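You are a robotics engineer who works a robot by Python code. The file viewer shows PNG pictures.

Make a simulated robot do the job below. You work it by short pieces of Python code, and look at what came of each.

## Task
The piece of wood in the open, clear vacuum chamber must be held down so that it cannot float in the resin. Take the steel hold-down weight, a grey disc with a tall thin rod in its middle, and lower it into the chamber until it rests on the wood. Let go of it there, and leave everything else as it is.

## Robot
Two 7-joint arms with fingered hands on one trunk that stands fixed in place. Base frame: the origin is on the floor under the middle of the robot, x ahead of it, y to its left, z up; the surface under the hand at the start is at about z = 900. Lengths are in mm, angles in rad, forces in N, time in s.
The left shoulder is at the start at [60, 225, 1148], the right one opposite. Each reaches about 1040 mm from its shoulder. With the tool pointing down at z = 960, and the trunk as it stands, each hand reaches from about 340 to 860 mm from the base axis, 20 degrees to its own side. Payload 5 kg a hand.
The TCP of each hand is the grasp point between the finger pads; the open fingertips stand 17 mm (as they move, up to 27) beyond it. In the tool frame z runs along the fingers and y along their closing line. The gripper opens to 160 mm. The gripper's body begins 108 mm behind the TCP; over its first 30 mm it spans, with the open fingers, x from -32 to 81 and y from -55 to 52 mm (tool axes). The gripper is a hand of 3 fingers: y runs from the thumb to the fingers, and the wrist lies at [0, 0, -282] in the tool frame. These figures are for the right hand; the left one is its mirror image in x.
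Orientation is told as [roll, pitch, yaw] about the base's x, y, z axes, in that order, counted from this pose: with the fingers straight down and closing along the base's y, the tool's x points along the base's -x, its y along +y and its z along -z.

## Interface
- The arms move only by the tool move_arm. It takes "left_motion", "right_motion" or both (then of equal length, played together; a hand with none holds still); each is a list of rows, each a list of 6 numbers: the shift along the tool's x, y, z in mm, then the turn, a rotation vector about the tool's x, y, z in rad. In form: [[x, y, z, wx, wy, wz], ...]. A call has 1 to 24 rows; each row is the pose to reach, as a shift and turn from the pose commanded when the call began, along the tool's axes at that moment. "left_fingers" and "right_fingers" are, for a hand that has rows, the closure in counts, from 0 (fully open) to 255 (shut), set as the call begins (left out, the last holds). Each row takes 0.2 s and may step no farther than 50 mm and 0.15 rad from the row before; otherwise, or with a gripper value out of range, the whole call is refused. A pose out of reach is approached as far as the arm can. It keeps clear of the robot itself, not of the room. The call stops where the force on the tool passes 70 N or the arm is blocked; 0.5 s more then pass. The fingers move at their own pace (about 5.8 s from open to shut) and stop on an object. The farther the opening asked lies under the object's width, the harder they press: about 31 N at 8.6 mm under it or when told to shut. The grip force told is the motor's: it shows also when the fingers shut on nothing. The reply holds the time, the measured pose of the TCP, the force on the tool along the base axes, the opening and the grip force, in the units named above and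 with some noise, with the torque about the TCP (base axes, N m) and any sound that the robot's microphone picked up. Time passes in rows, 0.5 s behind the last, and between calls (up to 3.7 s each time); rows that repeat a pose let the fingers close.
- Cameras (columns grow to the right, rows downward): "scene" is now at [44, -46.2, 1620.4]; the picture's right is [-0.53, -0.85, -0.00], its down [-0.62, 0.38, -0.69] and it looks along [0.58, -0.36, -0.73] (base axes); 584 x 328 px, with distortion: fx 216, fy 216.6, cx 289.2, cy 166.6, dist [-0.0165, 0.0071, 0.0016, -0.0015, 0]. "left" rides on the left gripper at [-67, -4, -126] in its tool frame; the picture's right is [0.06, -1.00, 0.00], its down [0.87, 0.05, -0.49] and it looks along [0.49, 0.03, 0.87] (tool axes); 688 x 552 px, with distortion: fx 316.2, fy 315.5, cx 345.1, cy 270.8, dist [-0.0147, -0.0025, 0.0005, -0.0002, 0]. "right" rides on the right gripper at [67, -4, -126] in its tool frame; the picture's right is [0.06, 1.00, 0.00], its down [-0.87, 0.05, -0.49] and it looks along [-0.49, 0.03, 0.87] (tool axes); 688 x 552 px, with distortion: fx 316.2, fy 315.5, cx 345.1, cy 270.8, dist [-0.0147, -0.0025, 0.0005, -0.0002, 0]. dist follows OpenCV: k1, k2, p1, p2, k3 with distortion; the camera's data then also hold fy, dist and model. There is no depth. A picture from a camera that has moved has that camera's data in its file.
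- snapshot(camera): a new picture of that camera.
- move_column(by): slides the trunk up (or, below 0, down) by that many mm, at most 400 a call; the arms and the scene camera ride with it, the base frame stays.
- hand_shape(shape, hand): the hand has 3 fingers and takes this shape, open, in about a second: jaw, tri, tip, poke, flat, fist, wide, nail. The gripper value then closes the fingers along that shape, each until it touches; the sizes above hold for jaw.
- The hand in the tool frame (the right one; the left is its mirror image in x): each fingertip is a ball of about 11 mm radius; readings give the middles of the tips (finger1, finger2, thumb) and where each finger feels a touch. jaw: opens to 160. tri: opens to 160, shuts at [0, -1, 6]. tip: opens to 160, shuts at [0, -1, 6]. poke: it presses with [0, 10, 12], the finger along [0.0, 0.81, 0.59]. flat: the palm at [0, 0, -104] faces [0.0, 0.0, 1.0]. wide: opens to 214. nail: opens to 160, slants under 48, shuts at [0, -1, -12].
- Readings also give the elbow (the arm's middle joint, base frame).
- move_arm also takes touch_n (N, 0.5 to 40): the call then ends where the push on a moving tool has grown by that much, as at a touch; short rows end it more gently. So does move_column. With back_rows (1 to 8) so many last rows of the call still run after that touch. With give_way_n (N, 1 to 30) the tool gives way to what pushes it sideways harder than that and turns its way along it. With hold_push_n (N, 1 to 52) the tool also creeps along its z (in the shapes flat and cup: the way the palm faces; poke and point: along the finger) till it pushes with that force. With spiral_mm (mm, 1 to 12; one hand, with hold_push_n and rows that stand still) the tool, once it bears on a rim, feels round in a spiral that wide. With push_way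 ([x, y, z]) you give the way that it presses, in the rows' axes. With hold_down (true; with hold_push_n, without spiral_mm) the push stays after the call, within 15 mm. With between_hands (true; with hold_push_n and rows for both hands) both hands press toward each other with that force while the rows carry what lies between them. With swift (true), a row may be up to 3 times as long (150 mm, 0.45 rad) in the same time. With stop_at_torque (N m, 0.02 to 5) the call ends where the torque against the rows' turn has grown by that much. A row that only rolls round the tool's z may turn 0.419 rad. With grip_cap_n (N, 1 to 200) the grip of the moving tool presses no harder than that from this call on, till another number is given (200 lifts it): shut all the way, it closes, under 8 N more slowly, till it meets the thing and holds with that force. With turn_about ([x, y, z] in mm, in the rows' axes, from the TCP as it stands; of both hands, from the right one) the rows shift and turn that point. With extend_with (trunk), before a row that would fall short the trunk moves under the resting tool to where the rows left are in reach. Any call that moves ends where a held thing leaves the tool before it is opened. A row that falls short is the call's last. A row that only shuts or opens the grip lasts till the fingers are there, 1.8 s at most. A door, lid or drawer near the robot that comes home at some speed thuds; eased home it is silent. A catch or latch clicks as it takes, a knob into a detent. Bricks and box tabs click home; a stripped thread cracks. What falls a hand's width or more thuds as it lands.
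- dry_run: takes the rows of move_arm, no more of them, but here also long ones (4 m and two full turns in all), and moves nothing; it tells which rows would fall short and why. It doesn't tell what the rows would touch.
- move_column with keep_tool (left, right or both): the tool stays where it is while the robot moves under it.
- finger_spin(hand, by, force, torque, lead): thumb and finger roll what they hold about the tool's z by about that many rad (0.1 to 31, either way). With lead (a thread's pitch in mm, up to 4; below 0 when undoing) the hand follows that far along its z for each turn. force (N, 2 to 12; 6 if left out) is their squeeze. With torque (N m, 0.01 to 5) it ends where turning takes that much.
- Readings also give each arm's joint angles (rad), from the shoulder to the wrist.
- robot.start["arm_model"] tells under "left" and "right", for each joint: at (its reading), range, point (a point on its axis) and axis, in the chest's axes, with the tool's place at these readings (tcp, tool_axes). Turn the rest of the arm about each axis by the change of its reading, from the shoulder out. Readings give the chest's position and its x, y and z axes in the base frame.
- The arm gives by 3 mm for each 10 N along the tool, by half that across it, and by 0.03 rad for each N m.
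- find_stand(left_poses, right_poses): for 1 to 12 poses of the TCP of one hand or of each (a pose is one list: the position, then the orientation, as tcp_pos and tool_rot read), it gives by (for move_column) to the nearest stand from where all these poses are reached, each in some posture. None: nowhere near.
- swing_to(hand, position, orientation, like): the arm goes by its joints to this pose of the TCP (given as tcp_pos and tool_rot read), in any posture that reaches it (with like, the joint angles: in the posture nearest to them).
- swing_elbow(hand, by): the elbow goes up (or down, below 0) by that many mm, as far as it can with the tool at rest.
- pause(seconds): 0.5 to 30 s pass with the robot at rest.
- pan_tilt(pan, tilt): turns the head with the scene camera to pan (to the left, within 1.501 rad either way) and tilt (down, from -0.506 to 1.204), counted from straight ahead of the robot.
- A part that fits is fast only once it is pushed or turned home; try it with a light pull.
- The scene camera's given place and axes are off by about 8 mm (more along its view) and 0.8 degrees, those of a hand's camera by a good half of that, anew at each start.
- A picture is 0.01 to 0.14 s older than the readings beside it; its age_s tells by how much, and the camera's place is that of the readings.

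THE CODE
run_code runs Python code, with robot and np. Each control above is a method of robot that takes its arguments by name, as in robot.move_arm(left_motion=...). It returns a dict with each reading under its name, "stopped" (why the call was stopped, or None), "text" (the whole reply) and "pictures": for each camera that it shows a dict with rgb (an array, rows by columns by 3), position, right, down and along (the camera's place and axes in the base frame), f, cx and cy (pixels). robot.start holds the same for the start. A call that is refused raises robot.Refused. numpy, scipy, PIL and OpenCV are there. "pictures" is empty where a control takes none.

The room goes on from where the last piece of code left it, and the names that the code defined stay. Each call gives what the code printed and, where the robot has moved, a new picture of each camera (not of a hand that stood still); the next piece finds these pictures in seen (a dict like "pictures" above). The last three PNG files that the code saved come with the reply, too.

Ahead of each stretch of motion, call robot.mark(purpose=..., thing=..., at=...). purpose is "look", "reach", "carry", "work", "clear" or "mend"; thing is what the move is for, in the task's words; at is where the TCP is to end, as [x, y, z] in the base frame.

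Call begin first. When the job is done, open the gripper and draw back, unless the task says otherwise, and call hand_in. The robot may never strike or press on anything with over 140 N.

Request:
begin()

```text
The code runs in /workdir/runs/start0.
time_s: 0.0
left_tcp_pos: [367.3, -29.0, 1453.8]
left_tool_rot: [0.0, -0.001, 0.0]
left_force: [-0.2, -0.5, 0.1]
left_torque: [0.03, 0.0, 0.05]
left_width: 159.8
left_grasp_force: 0.1
left_shape: jaw
left_fingertips: [[-15.0, 90.5, 6.0], [14.9, 91.4, 6.0], [0.6, -92.2, 4.0]]
left_joint angles: [-1.155, 0.438, -0.354, 0.93, -1.372, 2.834, 1.079]
left_elbow: [153.9, 174.2, 1540.6]
right_tcp_pos: [166.0, -545.1, 1397.5]
right_tool_rot: [-0.001, 0.0, -0.001]
right_force: [-0.3, -0.2, 0.8]
right_torque: [0.01, -0.01, 0.01]
right_width: 160.0
right_grasp_force: 0.0
right_shape: jaw
right_fingertips: [[15.7, 90.1, 7.0], [-15.1, 89.1, 7.7], [0.3, -91.9, 4.9]]
right_joint angles: [1.881, -0.482, 0.372, 1.393, -0.71, 2.34, 2.396]
right_elbow: [120.4, -220.8, 1549.7]
trunk travel left (down, up): [-536.0, 54.0]
chest position: [-1.0, -0.6, 1148.7]
chest axes: [[1.0, 0.0, 0.0], [0.0, 1.0, 0.0001], [0.0, -0.0001, 1.0]]
head pan, tilt: [-0.557, 0.815]
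at 0 s; pictures: scene, right, left
```

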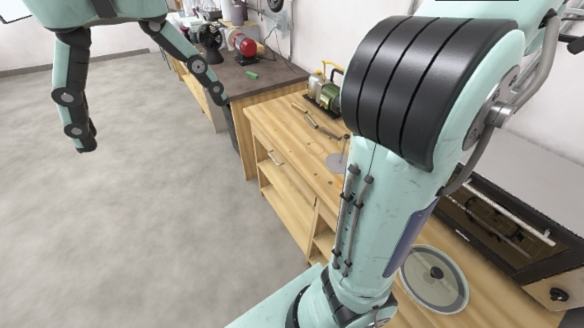

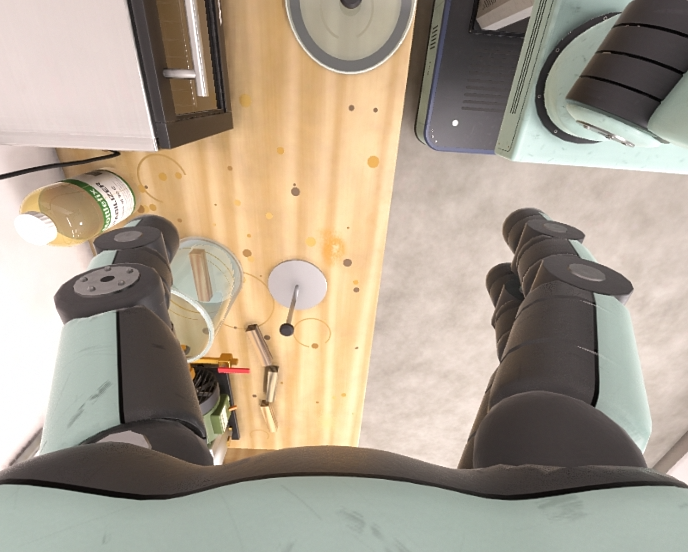

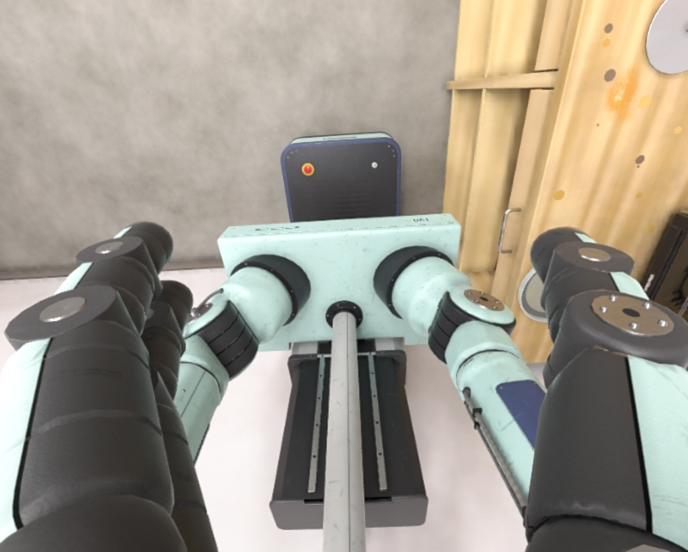

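```python
import cv2, json
from PIL import Image
s=robot.start
for k,v in s.items():
    if k not in('pictures','text'): print(k,v)
for c,p in s['pictures'].items():
    print(c,{k:(v if k!='rgb' else v.shape) for k,v in p.items()})
def save(p,name,box=None,sc=2):
    im=Image.fromarray(p['rgb'] if isinstance(p,dict) else p)
    if box: im=im.crop(box)
    im=im.resize((int(im.width*sc),int(im.height*sc)),Image.LANCZOS); im.save(name)
save(s['pictures']['right'],'r0.png',(130,200,370,460),4)
save(s['pictures']['scene'],'s0.png',None,2.5)
```

```text
stopped None
time_s 0.0
left_tcp_pos [367.3, -29.0, 1453.8]
left_tool_rot [0.0, -0.001, 0.0]
left_force [-0.2, -0.5, 0.1]
left_torque [0.03, 0.0, 0.05]
left_width 159.8
left_grasp_force 0.1
left_shape jaw
left_fingertips [[-15.0, 90.5, 6.0], [14.9, 91.4, 6.0], [0.6, -92.2, 4.0]]
left_joint angles [-1.155, 0.438, -0.354, 0.93, -1.372, 2.834, 1.079]
left_elbow [153.9, 174.2, 1540.6]
right_tcp_pos [166.0, -545.1, 1397.5]
right_tool_rot [-0.001, 0.0, -0.001]
right_force [-0.3, -0.2, 0.8]
right_torque [0.01, -0.01, 0.01]
right_width 160.0
right_grasp_force 0.0
right_shape jaw
right_fingertips [[15.7, 90.1, 7.0], [-15.1, 89.1, 7.7], [0.3, -91.9, 4.9]]
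right_joint angles [1.881, -0.482, 0.372, 1.393, -0.71, 2.34, 2.396]
right_elbow [120.4, -220.8, 1549.7]
trunk travel left (down, up) [-536.0, 54.0]
chest position [-1.0, -0.6, 1148.7]
chest axes [[1.0, 0.0, 0.0], [0.0, 1.0, 0.0001], [0.0, -0.0001, 1.0]]
head pan, tilt [-0.557, 0.815]
arm_model {'left': {'at': [-1.15611, 0.43755, -0.35395, 0.92956, -1.37183, 2.83372, 1.07914], 'range': [[-2.25147, 2.25147], [-1.46608, 2.05949], [-2.56563, 2.56563], [0.03491, 2.56563], [-2.86234, 2.86234], [-2.86234, 2.86234], [-3.00197, 3.00197]], 'point': [[60.0, 166.3, -160.4], [60.0, 224.9, 0.1], [80.5, 218.5, 118.6], [154.2, 174.8, 389.2], [215.5, 119.9, 476.1], [367.0, -29.4, 587.7], [367.0, -29.4, 517.7]], 'axis': [[0.0, 0.343, 0.9394], [0.9152, 0.3785, -0.1382], [-0.1707, 0.0536, -0.9839], [0.732, 0.6754, -0.0902], [-0.6307, 0.6215, -0.4647], [-0.409, 0.7635, 0.4998], [-0.0002, 0.0004, 1.0]], 'slides': [False, False, False, False, False, False, False], 'tcp': [367.1, -29.5, 306.0], 'tool_axes': [[-1.0, -0.0001, -0.0002], [-0.0001, 1.0, -0.0004], [0.0002, -0.0004, -1.0]]}, 'right': {'at': [1.88077, -0.48206, 0.37106, 1.39207, -0.71105, 2.34014, 2.39546], 'range': [[-2.25147, 2.25147], [-1.46608, 2.05949], [-2.56563, 2.56563], [0.03491, 2.56563], [-2.86234, 2.86234], [-2.86234, 2.86234], [-3.00197, 3.00197]], 'point': [[60.0, -166.2, -160.3], [60.0, -224.7, 0.1], [77.0, -211.3, 118.6], [120.4, -218.7, 399.1], [138.4, -315.6, 466.8], [166.5, -545.1, 532.1], [166.5, -545.1, 462.0]], 'axis': [[0.0, 0.3428, -0.9394], [0.9524, -0.2866, -0.1046], [0.1414, 0.111, 0.9837], [0.9856, 0.078, -0.1505], [0.1171, -0.9552, 0.2717], [0.6359, -0.5879, -0.5], [0.0, -0.0003, -1.0]], 'slides': [False, False, False, False, False, False, False], 'tcp': [166.5, -545.2, 250.3], 'tool_axes': [[-1.0, -0.0001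, 0.0], [-0.0001, 1.0, -0.0003], [0.0, -0.0003, -1.0]]}}
scene {'position': array([  44. ,  -46.2, 1620.4]), 'right': array([-5.289e-01, -8.487e-01, -1.000e-04]), 'down': array([-0.6174,  0.3848, -0.6861]), 'along': array([ 0.5823, -0.3628, -0.7275]), 'f': 216.0, 'cx': 289.2, 'cy': 166.6, 'fy': 216.6, 'dist': array([-0.0165,  0.0071,  0.0016, -0.0015,  0.    ]), 'model': 'radial', 'age_s': 0.03, 'rgb': (328, 584, 3)}
right {'position': array([ 100.1, -549.9, 1524.7]), 'right': array([-0.0615,  0.9982,  0.0014]), 'down': array([0.8693, 0.0529, 0.4915]), 'along': array([ 0.4904,  0.0314, -0.8709]), 'f': 316.2, 'cx': 345.1, 'cy': 270.8, 'fy': 315.5, 'dist': array([-0.0147, -0.0025,  0.0005, -0.0002,  0.    ]), 'model': 'radial', 'age_s': 0.025, 'rgb': (552, 688, 3)}
left {'position': array([ 434. ,  -33.6, 1581.4]), 'right': array([-6.290e-02, -9.981e-01, -4.000e-04]), 'down': array([-0.8692,  0.0546,  0.4914]), 'along': array([-0.4904,  0.0312, -0.871 ]), 'f': 316.2, 'cx': 345.1, 'cy': 270.8, 'fy': 315.5, 'dist': array([-0.0147, -0.0025,  0.0005, -0.0002,  0.    ]), 'model': 'radial', 'age_s': 0.043, 'rgb': (552, 688, 3)}
at 0 s; pictures: r0.png, s0.png
```

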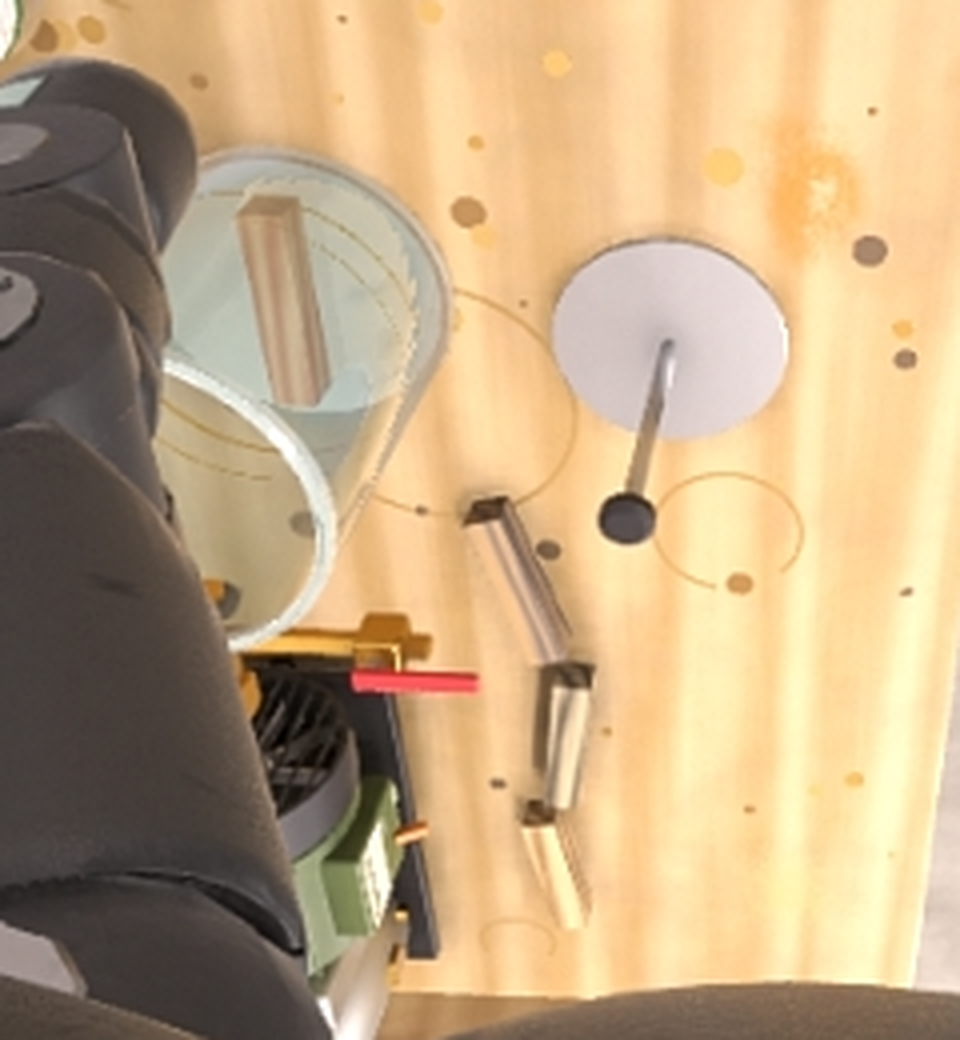

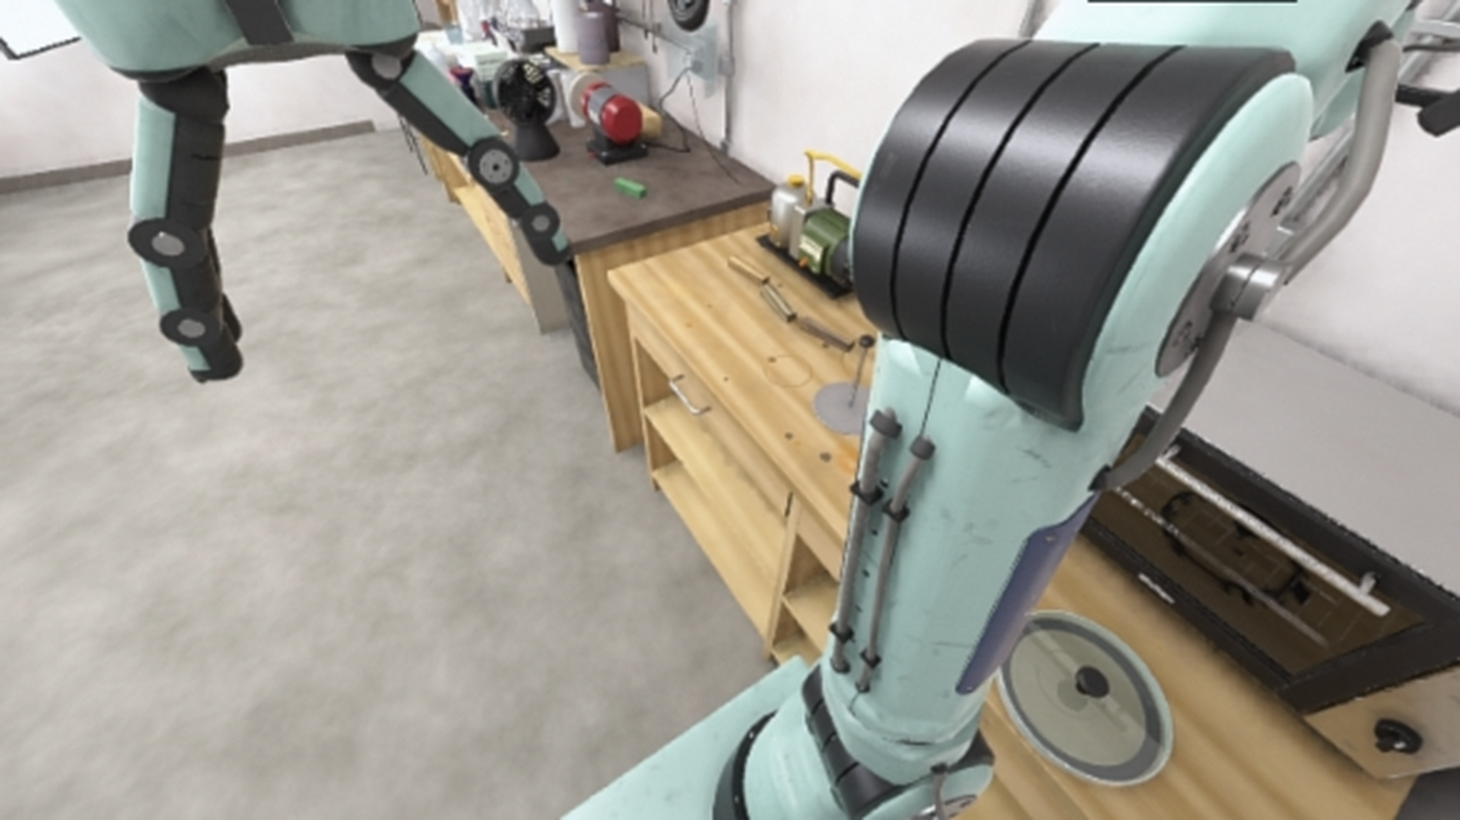

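```python
from scipy.spatial.transform import Rotation as Rot
from scipy.optimize import least_squares
np.set_printoptions(precision=3,suppress=True)
def KD(p): return np.array([[p['f'],0,p['cx']],[0,p['fy'],p['cy']],[0,0,1.]]),np.array(p['dist'],float)
def ray(p,u,v):
    K,D=KD(p); x,y=cv2.undistortPoints(np.array([[[u,v]]],float),K,D)[0,0]
    d=p['right']*x+p['down']*y+p['along']; return np.array(p['position'],float),d/np.linalg.norm(d)
def onz(p,u,v,z):
    o,d=ray(p,u,v); return o+d*(z-o[2])/d[2]
def proj(p,P):
    P=np.atleast_2d(np.array(P,float))-p['position']; Q=np.c_[P@p['right'],P@p['down'],P@p['along']]
    K,D=KD(p); return cv2.projectPoints(Q,np.zeros(3),np.zeros(3),K,D)[0][:,0]
def tri(*obs):
    A=np.zeros((3,3));b=np.zeros(3);rs=[ray(*o) for o in obs]
    for o,d in rs: M=np.eye(3)-np.outer(d,d);A+=M;b+=M@o
    X=np.linalg.solve(A,b); return X,[np.linalg.norm(np.cross(X-o,d)) for o,d in rs]
P0=s['pictures'];R0=P0['right'];S0=P0['scene'];L0=P0['left']
print('knob',tri((R0,286.3,329.3),(S0,346,136.4)))
print('base',tri((R0,296.6,285.3),(S0,340.4,161.3)))
for z in (900,910):
    print(z,'disc',[onz(R0,130+a/4-.5,200+b/4-.5,z) for a,b in[(668,343),(553,335),(788,342),(665,240),(675,439)]])
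    print('ch base',[onz(R0,130+a/4-.5,200+b/4-.5,z) for a,b in[(200,158),(270,146),(380,190),(450,290),(440,360)]])
save(S0,'s0.png',(300,100,380,200),10)
save(L0,'l0.png',(588,0,688,100),8)
save(R0,'r0.png',None,2)
```

```text
knob (array([ 531.823, -642.937, 1027.526]), [np.float64(6.881734146416115), np.float64(6.881734146415968)])
base (array([ 523.919, -641.209,  878.342]), [np.float64(10.67268856927587), np.float64(10.672688569275982)])
900 disc [array([ 497.377, -637.971,  900.   ]), array([ 495.931, -704.543,  900.   ]), array([ 492.453, -568.251,  900.   ]), array([ 429.655, -638.703,  900.   ]), array([ 566.378, -634.686,  900.   ])]
ch base [array([ 394.749, -888.158,  900.   ]), array([ 385.447, -849.144,  900.   ]), array([ 408.189, -793.374,  900.   ]), array([ 469.2  , -761.361,  900.   ]), array([ 517.34 , -771.913,  900.   ])]
910 disc [array([ 491.017, -636.561,  910.   ]), array([ 489.594, -702.068,  910.   ]), array([ 486.172, -567.958,  910.   ]), array([ 424.38 , -637.282,  910.   ]), array([ 558.914, -633.328,  910.   ])]
ch base [array([ 390.033, -882.744,  910.   ]), array([ 380.879, -844.354,  910.   ]), array([ 403.258, -789.476,  910.   ]), array([ 463.292, -757.976,  910.   ]), array([ 510.661, -768.359,  910.   ])]
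at 0 s; pictures: s0.png, l0.png, r0.png
```

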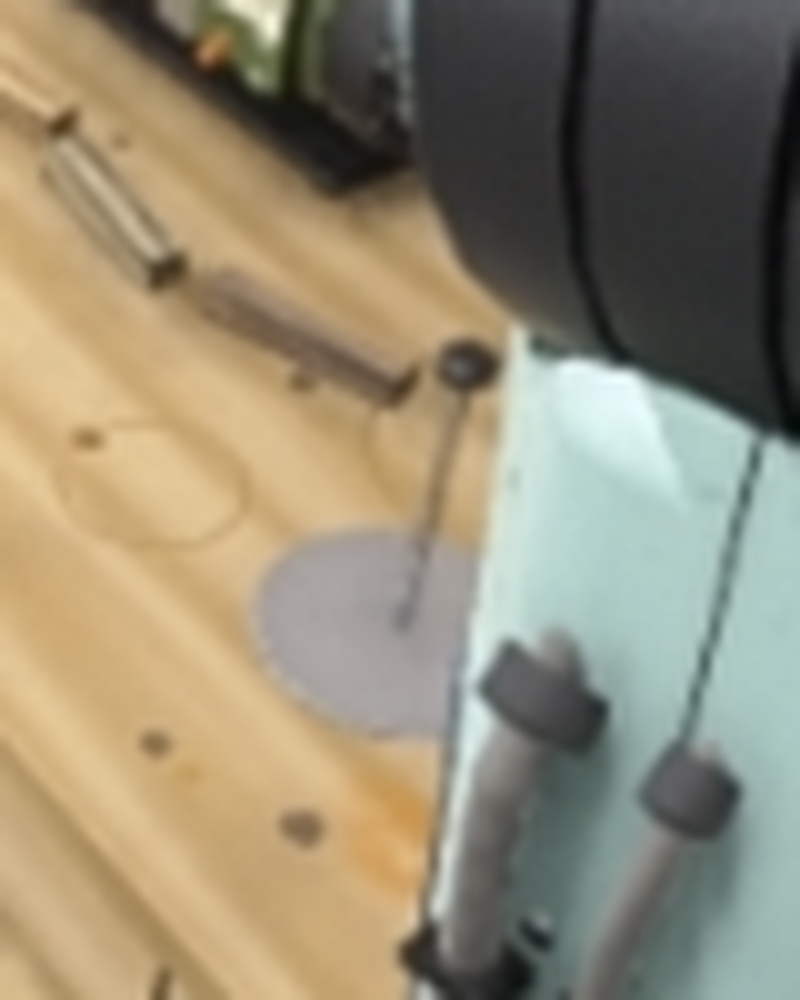

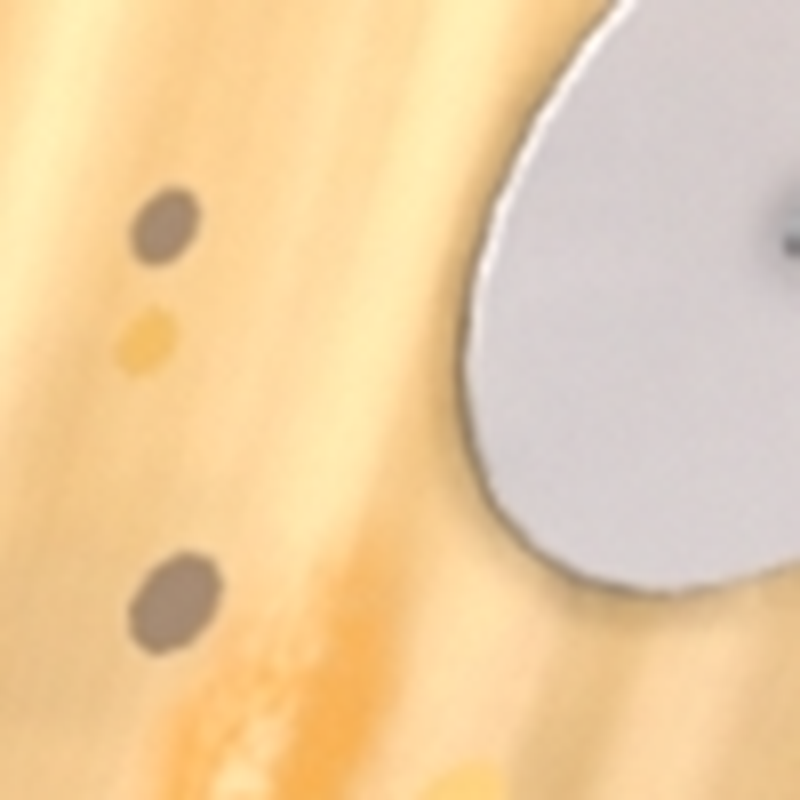

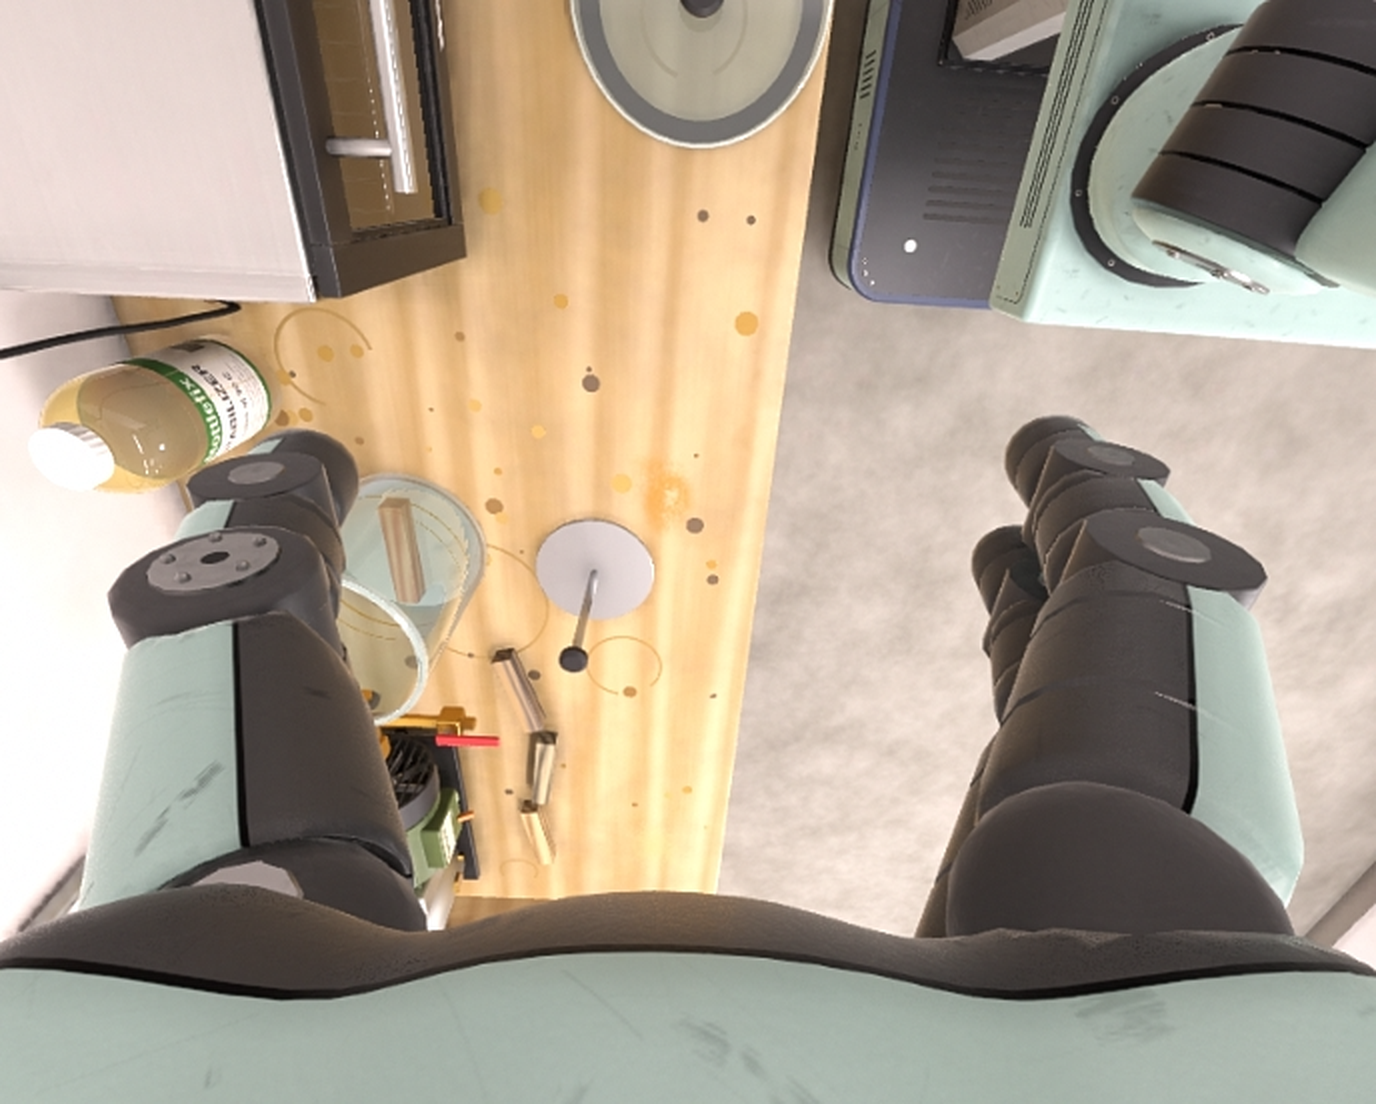

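```python
def rc(a,b): return (R0,130+a/4-.5,200+b/4-.5)
def lc(a,b): return (L0,588+a/8-.5,b/8-.5)
def sc(a,b): return (S0,300+a/10-.5,100+b/10-.5)
print(tri(rc(905,359),lc(165,226)),tri(rc(905,359),sc(155,743)))
print(tri(rc(870,250),lc(175,603)),tri(rc(870,250),sc(302,828)))
print(tri(rc(668,345),lc(796,238)))
for z in range(1000,1120,20): print(z,onz(*rc(627,521),z),onz(*sc(466,363),z))
print(onz(*sc(404,625),905))
def circ(P):
    P=np.array(P)[:,:2]
    r=least_squares(lambda c:np.linalg.norm(P-c[:2],axis=1)-c[2],[*P.mean(0),80]);return r.x,np.abs(r.fun).max()
print(circ([onz(*rc(a,b),900) for a,b in[(200,158),(270,146),(380,190),(450,290),(440,360)]]))
for z in range(1040,1160,20):
    print(z,circ([onz(*rc(a,b),z) for a,b in[(165,357),(240,388),(300,440),(338,530),(320,595),(280,632),(232,652)]]))
print(robot.find_stand(right_poses=[[497,-638,1070,0,0,0],[497,-638,1320,0,0,0],[475,-850,1320,0,0,0],[475,-850,1100,0,0,0]]))
```

```text
(array([ 508.621, -501.147,  894.186]), [np.float64(4.734887443665388), np.float64(4.734887443665158)]) (array([ 532.232, -496.055,  867.932]), [np.float64(9.803154512007515), np.float64(9.803154512007485)])
(array([ 435.332, -526.389,  895.449]), [np.float64(4.04541117465623), np.float64(4.045411174656127)]) (array([ 457.266, -522.545,  867.458]), [np.float64(9.832586551613321), np.float64(9.83258655161319)])
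(array([ 501.695, -640.032,  902.026]), [np.float64(4.109987288011388), np.float64(4.1099872880112285)])
1000 [ 547.438 -647.277 1000.   ] [ 566.889 -678.821 1000.   ]
1020 [ 530.387 -643.565 1020.   ] [ 550.033 -658.427 1020.   ]
1040 [ 513.335 -639.853 1040.   ] [ 533.176 -638.033 1040.   ]
1060 [ 496.284 -636.142 1060.   ] [ 516.32  -617.639 1060.   ]
1080 [ 479.233 -632.43  1080.   ] [ 499.463 -597.246 1080.   ]
1100 [ 462.182 -628.718 1100.   ] [ 482.607 -576.852 1100.   ]
[ 516.766 -618.861  905.   ]
(array([ 475.697, -850.969,   89.457]), np.float64(0.8115707066221205))
1040 (array([ 520.742, -880.842,   98.265]), np.float64(1.559748975312857))
1060 (array([ 503.386, -867.187,   94.21 ]), np.float64(1.49538962385121))
1080 (array([ 486.029, -853.531,   90.155]), np.float64(1.4310302671675288))
1100 (array([ 468.672, -839.876,   86.101]), np.float64(1.3666709135477788))
1120 (array([ 451.315, -826.22 ,   82.046]), np.float64(1.302311558117708))
1140 (array([ 433.958, -812.564,   77.991]), np.float64(1.2379522017503746))
{'stopped': None, 'text': 'by: None', 'by': None, 'pictures': {}}
at 0 s; pictures: scene
```

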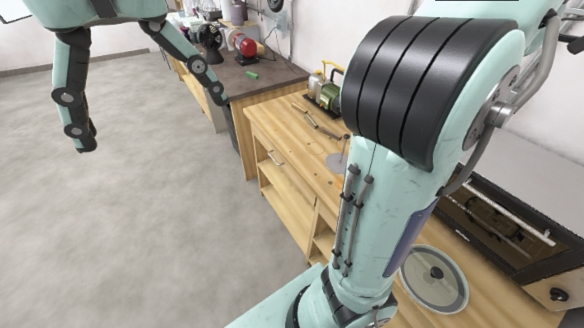

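```python
RB=np.diag([-1.,1,-1])
def RM(rpy): return Rot.from_euler('xyz',rpy).as_matrix()@RB
cur={'p':np.array(s['right_tcp_pos']),'R':RM(s['right_tool_rot'])}
def rows(poses):
    return [[*(cur['R'].T@(np.array(p,float)-cur['p'])),*Rot.from_matrix(cur['R'].T@R).as_rotvec()] for p,R in poses]
def fl(r): return [[float(x) for x in q] for q in r]
for t in (18,22,25,28,32):
    Rg=RM([0,np.radians(t),np.radians(124)])
    r=robot.dry_run(right_motion=fl(rows([([450,-610,1300],Rg),([497,-638,1050],Rg),([497,-638,1275],Rg),([477,-850,1275],Rg),([477,-850,1080],Rg)])))
    print(t,r['text'])
```

```text
18 right hand would fall short: row 4 (row 4: the arm is stretched; short by 25.0 mm and 0.0 rad; another posture of the arm reaches the last pose; with extend_with the robot looks for a place from which the rows are in reach)
right fingertips at the last pose, as now bent (base frame): [[413.0, -914.0, 1079.0], [397.0, -890.0, 1070.0], [555.0, -799.0, 1076.0]]
22 every row is in reach
right fingertips at the last pose, as now bent (base frame): [[413.0, -914.0, 1080.0], [397.0, -891.0, 1069.0], [555.0, -800.0, 1076.0]]
25 every row is in reach
right fingertips at the last pose, as now bent (base frame): [[413.0, -914.0, 1081.0], [397.0, -891.0, 1068.0], [555.0, -800.0, 1076.0]]
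28 every row is in reach
right fingertips at the last pose, as now bent (base frame): [[413.0, -914.0, 1082.0], [398.0, -892.0, 1068.0], [555.0, -800.0, 1077.0]]
32 every row is in reach
right fingertips at the last pose, as now bent (base frame): [[413.0, -914.0, 1083.0], [398.0, -893.0, 1067.0], [556.0, -800.0, 1077.0]]
at 0 s; pictures: scene
```

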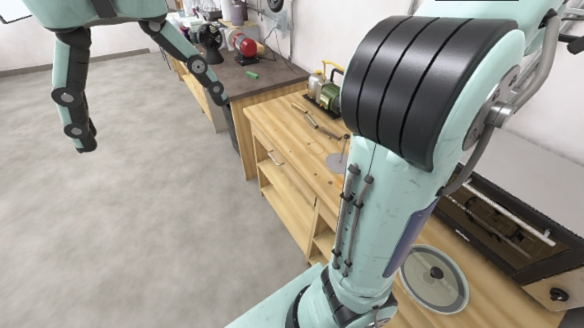

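```python
from scipy.spatial.transform import Slerp
Rg=RM([0,np.radians(25),np.radians(124)])
def ease(n,a=0.25):
    t=np.linspace(0,1,2001); v=np.minimum(1,np.minimum(t,1-t)/a); c=np.cumsum(v); c/=c[-1]
    return np.interp(np.arange(1,n+1)/n,t,c)
def line(p,R,n):
    sl=Slerp([0,1],Rot.from_matrix([cur['R'],R])); p=np.array(p,float)
    return [(cur['p']+(p-cur['p'])*e,sl(min(e,1)).as_matrix()) for e in ease(n)]
log=[]
def show(r):
    for k in ('stopped','time_s','right_tcp_pos','right_tool_rot','right_force','right_torque','right_width','right_grasp_force','right_fingertips','right_joint angles','right_elbow','chest position'): print(k,r.get(k))
    for k in r:
        if k not in s: print('*',k,r[k])
def go(poses,**kw):
    r=robot.move_arm(right_motion=fl(rows(poses)),**kw); log.append(r)
    if r['stopped']: cur['p']=np.array(r['right_tcp_pos']);cur['R']=RM(r['right_tool_rot'])
    else: cur['p']=np.array(poses[-1][0],float);cur['R']=poses[-1][1]
    show(r); return r
W1=[462,-625,1260]
ps=line(W1,Rg,21)
d=robot.dry_run(right_motion=fl(rows(ps)));print(d['text'])
if 'every row' in d['text']:
    robot.mark(purpose='reach',thing='steel hold-down weight',at=[497,-638,1052])
    r=go(ps,right_fingers=140)
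```

```text
every row is in reach
right fingertips at the last pose, as now bent (base frame): [[397.0, -689.0, 1261.0], [382.0, -666.0, 1248.0], [540.0, -575.0, 1257.0]]
stopped None
time_s 4.7
right_tcp_pos [462.4, -624.6, 1259.7]
right_tool_rot [0.0, 0.434, 2.164]
right_force [0.6, 0.2, -0.2]
right_torque [-0.01, 0.03, 0.01]
right_width 71.9
right_grasp_force 0.1
right_fingertips [[15.5, 46.6, 6.8], [-14.2, 46.2, 6.1], [0.5, -48.4, 4.9]]
right_joint angles [1.489, -0.093, 0.958, 1.599, -0.785, 1.223, 1.777]
right_elbow [91.2, -346.0, 1532.3]
chest position [-1.0, -0.6, 1148.7]
* right joints allow a turn about the tool's z of [1.745, -4.712]
at 5 s; pictures: scene, right
```

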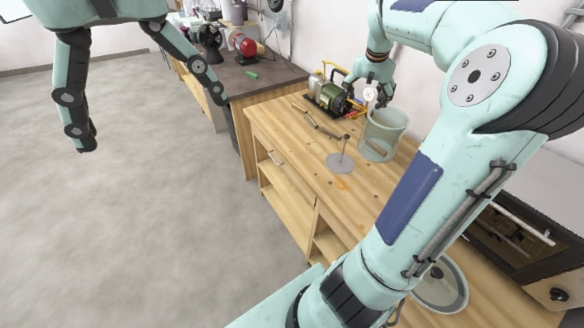

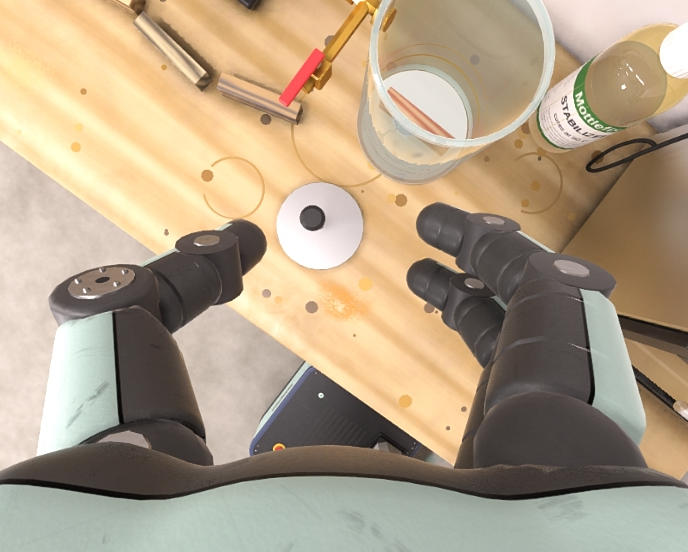

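```python
R1=seen['right'];S1=seen['scene']
print({k:v for k,v in R1.items() if k!='rgb'})
save(R1,'a.png',(260,0,580,200),4)
save(R1,'b.png',(240,160,420,330),6)
save(S1,'c.png',(310,70,430,200),8)
```

```text
{'position': array([ 471.3, -627.7, 1403.6]), 'right': array([-0.796, -0.604,  0.026]), 'down': array([-0.6  ,  0.795,  0.084]), 'along': array([-0.071,  0.052, -0.996]), 'f': 316.2, 'cx': 345.1, 'cy': 270.8, 'fy': 315.5, 'dist': array([-0.015, -0.003,  0.001, -0.   ,  0.   ]), 'model': 'radial', 'age_s': 0.02}
at 5 s; pictures: a.png, b.png, c.png
```

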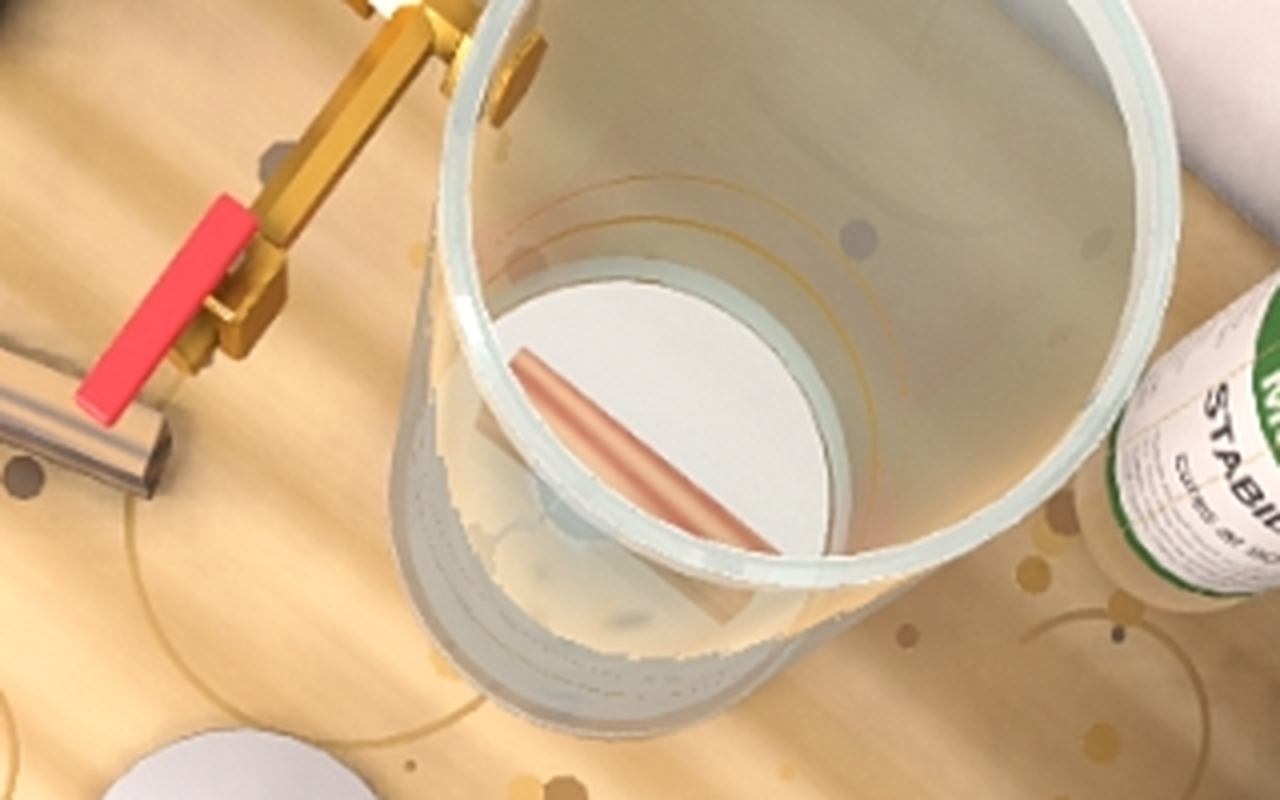

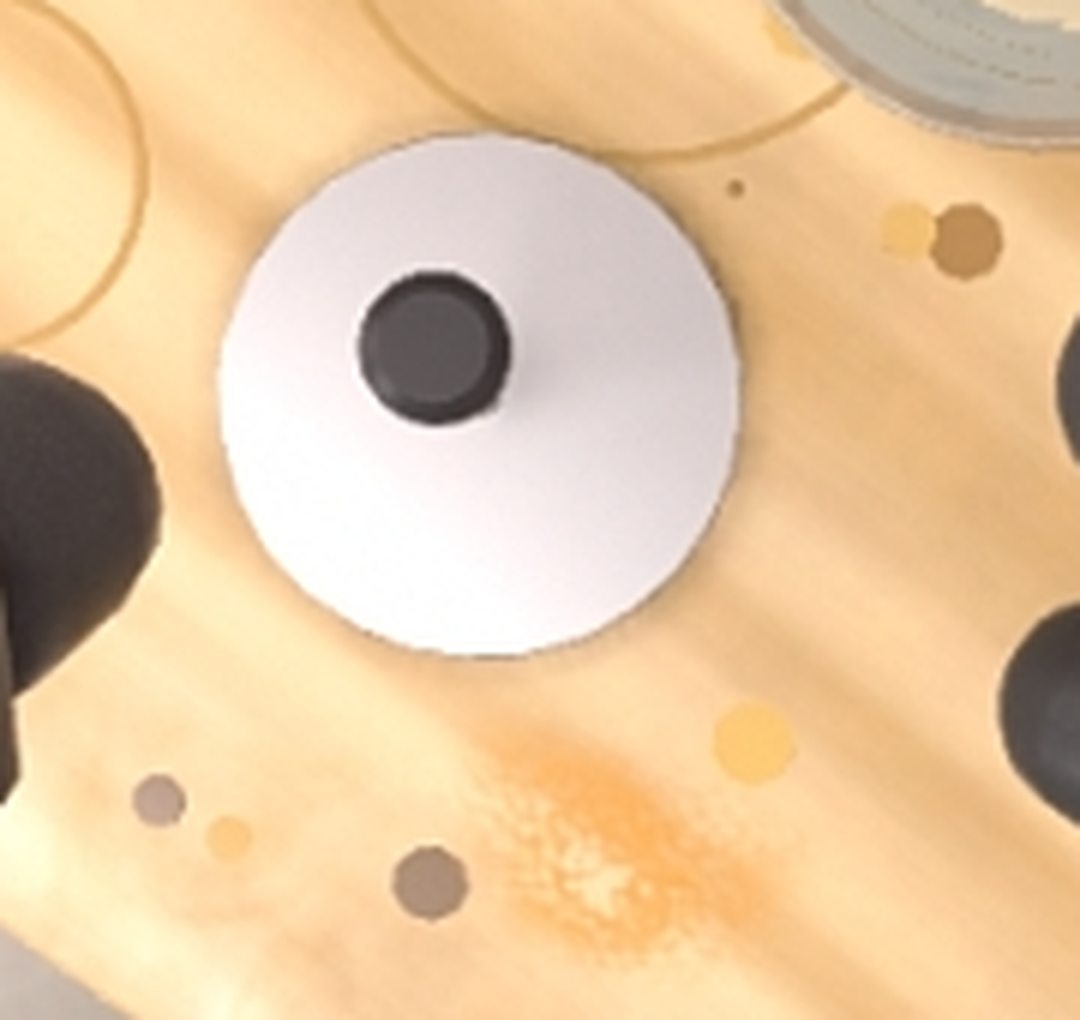

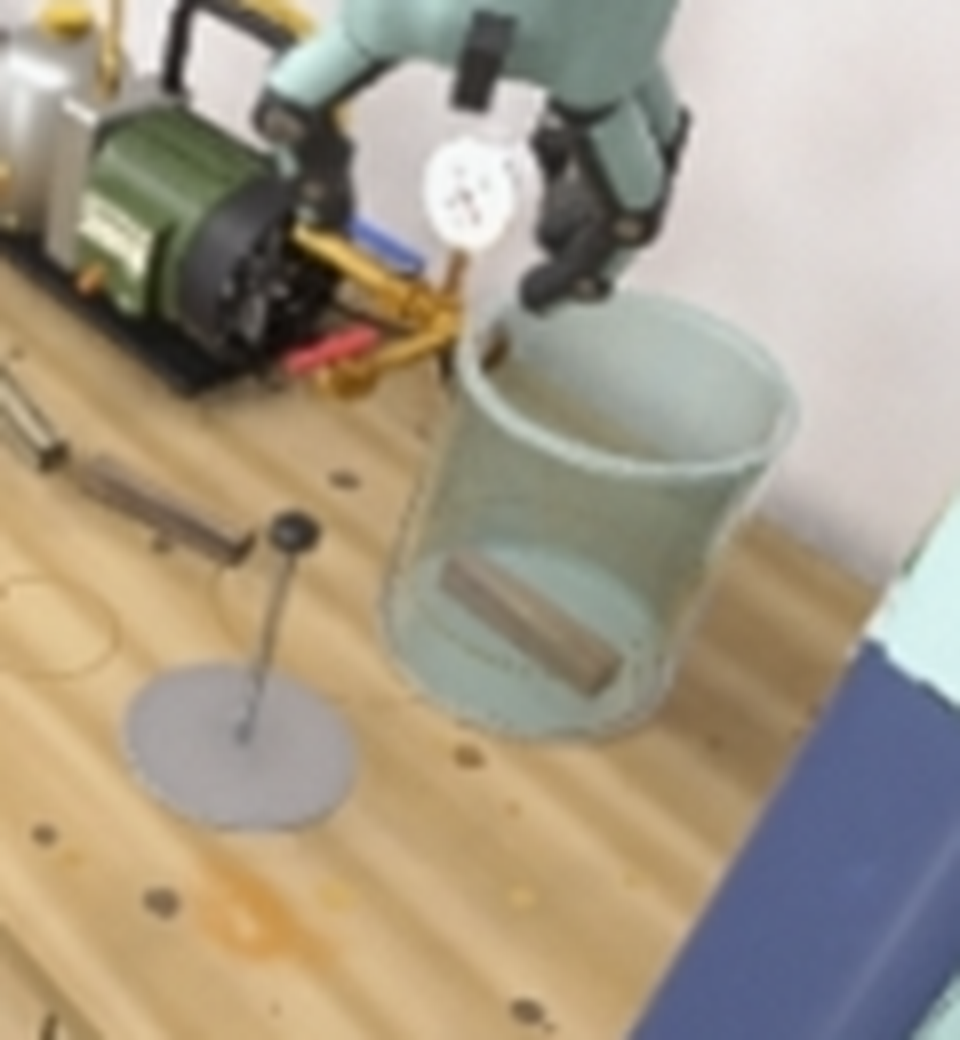

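```python
def a1(a,b): return (R1,260+a/4-.5,b/4-.5)
def b1(a,b): return (R1,240+a/6-.5,160+b/6-.5)
def c1(a,b): return (S1,310+a/8-.5,70+b/8-.5)
def f0(a,b): return (R0,a/2-.5,b/2-.5)
tracks={'s1':[rc(905,359),b1(159,800),lc(165,226),c1(44,833)],
's2':[rc(870,250),b1(430,883),lc(175,603),c1(161,902)],
's3':[rc(724,166),b1(754,742),c1(335,895)],
's4':[rc(468,212),b1(965,241),c1(468,756)],
's5':[rc(523,303),b1(736,188)],
's6':[rc(548,550),a1(24,477),c1(161,545)],
's7':[rc(739,583),(R1,207,175.3)],
's8':[f0(746,323),(R1,405,400.5)],
'knob':[rc(627,522),b1(433,345),c1(294,530)],
'disc':[rc(668,343),b1(480,394),c1(243,740)],
'red':[rc(478,684),a1(93,413),c1(288,365)]}
for k,t in tracks.items(): print(k,tri(*t[:2]))
rim_o=[(487,0),(450,100),(437,200),(448,310),(490,425),(570,515),(680,570),(800,590),(920,572),(1040,508),(1130,400),(1175,270),(1178,150),(1130,5)]
rim_i=[(523,0),(485,100),(472,200),(483,300),(525,405),(600,485),(700,538),(820,555),(930,535),(1030,478),(1105,380),(1137,250),(1128,130),(1070,5)]
for z in range(1060,1120,10):
    print(z,circ([onz(*a1(*q),z) for q in rim_o]),circ([onz(*a1(*q),z) for q in rim_i]))
print(circ([onz(*a1(*q),900) for q in [(388,490),(405,590),(450,665),(530,720),(620,740),(700,725)]]))
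print(circ([onz(*b1(*q),904) for q in [(219,390),(740,390),(478,132),(480,657)]]))
```

```text
s1 (array([ 515.67 , -494.576,  877.951]), [np.float64(3.2039266746105697), np.float64(3.203926674610541)])
s2 (array([ 441.724, -520.765,  878.017]), [np.float64(3.019062021867676), np.float64(3.019062021867769)])
s3 (array([ 393.53 , -606.245,  877.046]), [np.float64(2.202652171953524), np.float64(2.202652171953542)])
s4 (array([ 431.636, -752.224,  874.868]), [np.float64(2.2201303782528123), np.float64(2.220130378253024)])
s5 (array([ 490.712, -725.136,  874.581]), [np.float64(2.1966792521170952), np.float64(2.1966792521167906)])
s6 (array([ 685.452, -722.409,  871.845]), [np.float64(2.5230821290460126), np.float64(2.523082129045674)])
s7 (array([ 705.979, -592.787,  874.479]), [np.float64(3.4885512136293357), np.float64(3.4885512136293806)])
s8 (array([ 213.328, -485.569,  879.911]), [np.float64(2.7565153372025484), np.float64(2.756515337202555)])
knob (array([ 511.846, -637.098, 1043.08 ]), [np.float64(2.259709225455329), np.float64(2.2597092254551354)])
disc (array([ 512.286, -638.207,  877.611]), [np.float64(2.996555739760776), np.float64(2.9965557397606735)])
red (array([ 602.813, -711.899, 1065.998]), [np.float64(1.9754617284902949), np.float64(1.9754617284901985)])
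1060 (array([ 488.384, -869.082,   99.781]), np.float64(2.130707873643601)) (array([ 488.332, -867.729,   89.578]), np.float64(2.134539176556629))
1070 (array([ 487.887, -862.057,   96.877]), np.float64(2.068696585829713)) (array([ 487.836, -860.743,   86.971]), np.float64(2.0724163827901947))
1080 (array([ 487.389, -855.032,   93.973]), np.float64(2.006685297508568)) (array([ 487.34 , -853.758,   84.364]), np.float64(2.010293590782993))
1090 (array([ 486.892, -848.007,   91.069]), np.float64(1.9446740095415862)) (array([ 486.845, -846.772,   81.757]), np.float64(1.9481707956605447))
1100 (array([ 486.395, -840.981,   88.165]), np.float64(1.8826627214022977)) (array([ 486.349, -839.786,   79.15 ]), np.float64(1.8860480024210204))
1110 (array([ 485.898, -833.956,   85.261]), np.float64(1.8206514336430502)) (array([ 485.853, -832.8  ,   76.543]), np.float64(1.8239252091719749))
(array([ 486.241, -848.62 ,   91.045]), np.float64(0.3943013614572237))
(array([ 510.279, -634.281,   67.983]), np.float64(0.13117305370423082))
at 5 s; pictures: none, as the robot has not moved
```

```python
def corr(p,c):
    A=np.c_[p['right'],p['down'],p['along']]; U,_,V=np.linalg.svd(A);A=U@V
    B=A@Rot.from_rotvec(c[3:6]).as_matrix(); q=dict(p)
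    q['position']=p['position']+A@c[:3]; q['right'],q['down'],q['along']=B.T; return q
for p,n in((R0,0),(R1,0),(L0,1),(S0,2),(S1,2)): p['cam']=n
def BA(tracks,extra=None):
    names=list(tracks); X0=np.concatenate([np.zeros(18),[885],*[tri(*tracks[k])[0] for k in names]])
    def res(x):
        C=x[:18].reshape(3,6);zt=x[18];P=dict(zip(names,x[19:].reshape(-1,3)));r=[]
        for k in names:
            for p,u,v in tracks[k]: r+=list((proj(corr(p,C[p['cam']]),P[k])[0]-[u,v])/0.5)
            if k[0]=='s': r.append((P[k][2]-zt)/0.3)
        r+=list((P['knob'][:2]-P['disc'][:2])/0.7)
        for i,(a,b) in enumerate(((3.5,.006),(3.5,.006),(6,.01))): r+=list(C[i,:3]/a)+list(C[i,3:]/b)
        if extra: r+=extra(C,P)
        return np.array(r)
    o=least_squares(res,X0,x_scale='jac'); sd=np.sqrt(np.diag(np.linalg.inv(o.jac.T@o.jac)))
    print('cost',o.cost,len(o.fun),'table',o.x[18],sd[18]);print(o.x[:18].reshape(3,6)*[1,1,1,57.3,57.3,57.3])
    P=dict(zip(names,o.x[19:].reshape(-1,3)))
    for k,e in zip(names,sd[19:].reshape(-1,3)):
        if k[0]!='s': print(k,P[k],e)
    return o.x[:18].reshape(3,6),o.x[18],P
C,zt,P=BA(tracks)
R1c=corr(R1,C[0]);R0c=corr(R0,C[0]);S1c=corr(S1,C[2])
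print(circ([onz(R1c,*a1(*q)[1:],zt) for q in [(388,490),(405,590),(450,665),(530,720),(620,740),(700,725)]]))
print(circ([onz(R1c,*b1(*q)[1:],zt+3) for q in [(219,390),(740,390),(478,132),(480,657)]]))
for z in range(1060,1110,10):
    print(z,circ([onz(R1c,*a1(*q)[1:],z) for q in rim_o]),circ([onz(R0c,*rc(a,b)[1:],z) for a,b in[(165,357),(240,388),(300,440),(338,530),(320,595),(280,632),(232,652)]]))
def draw(p,sets,name,box,scl):
    im=np.array(Image.fromarray(p['rgb']).crop(box).resize(((box[2]-box[0])*scl,(box[3]-box[1])*scl),Image.LANCZOS))
    for Q,col in sets:
        for u,v in proj(p,Q): cv2.circle(im,(int((u+.5-box[0])*scl),int((v+.5-box[1])*scl)),1,col,-1)
    Image.fromarray(im).save(name)
def ball(p,c,r):
    d=c-p['position'];d/=np.linalg.norm(d);a=np.cross(d,[1,0,0]);a/=np.linalg.norm(a);b=np.cross(d,a)
    t=np.linspace(0,6.283,60)[:,None];return c+r*(np.cos(t)*a+np.sin(t)*b)
def ring(c,r):
    t=np.linspace(0,6.283,120);return np.array(c)+np.c_[r*np.cos(t),r*np.sin(t),0*t]
r1=log[-1];tips=[np.array(r1['right_tcp_pos'])+RM(r1['right_tool_rot'])@t for t in r1['right_fingertips']]
draw(R1c,[(ball(R1c,t,11),(255,0,0)) for t in tips],'a.png',(180,170,520,330),4)
save(R0,'b.png',(266,270,316,345),14)
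```

```text
cost 6.165035382156654 92 table 893.1310513134683 4.689290222765459
[[ 2.134  2.634 -0.271 -0.175  0.166  0.069]
 [-2.165 -0.645  2.22  -0.105 -0.351 -0.235]
 [ 4.188  1.504 -2.6   -0.279  0.808  0.01 ]]
knob [ 506.143 -633.757 1055.26 ] [1.645 1.21  4.402]
disc [ 505.969 -634.019  896.083] [1.621 1.18  5.277]
red [ 592.592 -705.414 1080.717] [2.737 2.078 4.759]
(array([ 480.856, -850.684,   92.358]), np.float64(0.40995237110621474))
(array([ 505.481, -633.291,   69.092]), np.float64(0.13200453494704334))
1060 (array([ 483.417, -868.401,   99.933]), np.float64(2.2067750346900823)) (array([ 508.416, -864.832,   94.931]), np.float64(1.499346518456008))
1070 (array([ 482.97 , -861.384,   97.029]), np.float64(2.142651896459512)) (array([ 499.702, -858.029,   92.895]), np.float64(1.4671877876326391))
1080 (array([ 482.523, -854.367,   94.125]), np.float64(2.0785287584157146)) (array([ 490.987, -851.225,   90.859]), np.float64(1.4350290557938052))
1090 (array([ 482.077, -847.35 ,   91.221]), np.float64(2.014405620103929)) (array([ 482.273, -844.422,   88.823]), np.float64(1.4028703220290168))
1100 (array([ 481.63 , -840.333,   88.318]), np.float64(1.9502824819821711)) (array([ 473.559, -837.619,   86.786]), np.float64(1.3707115914842376))
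at 5 s; pictures: a.png, b.png
```

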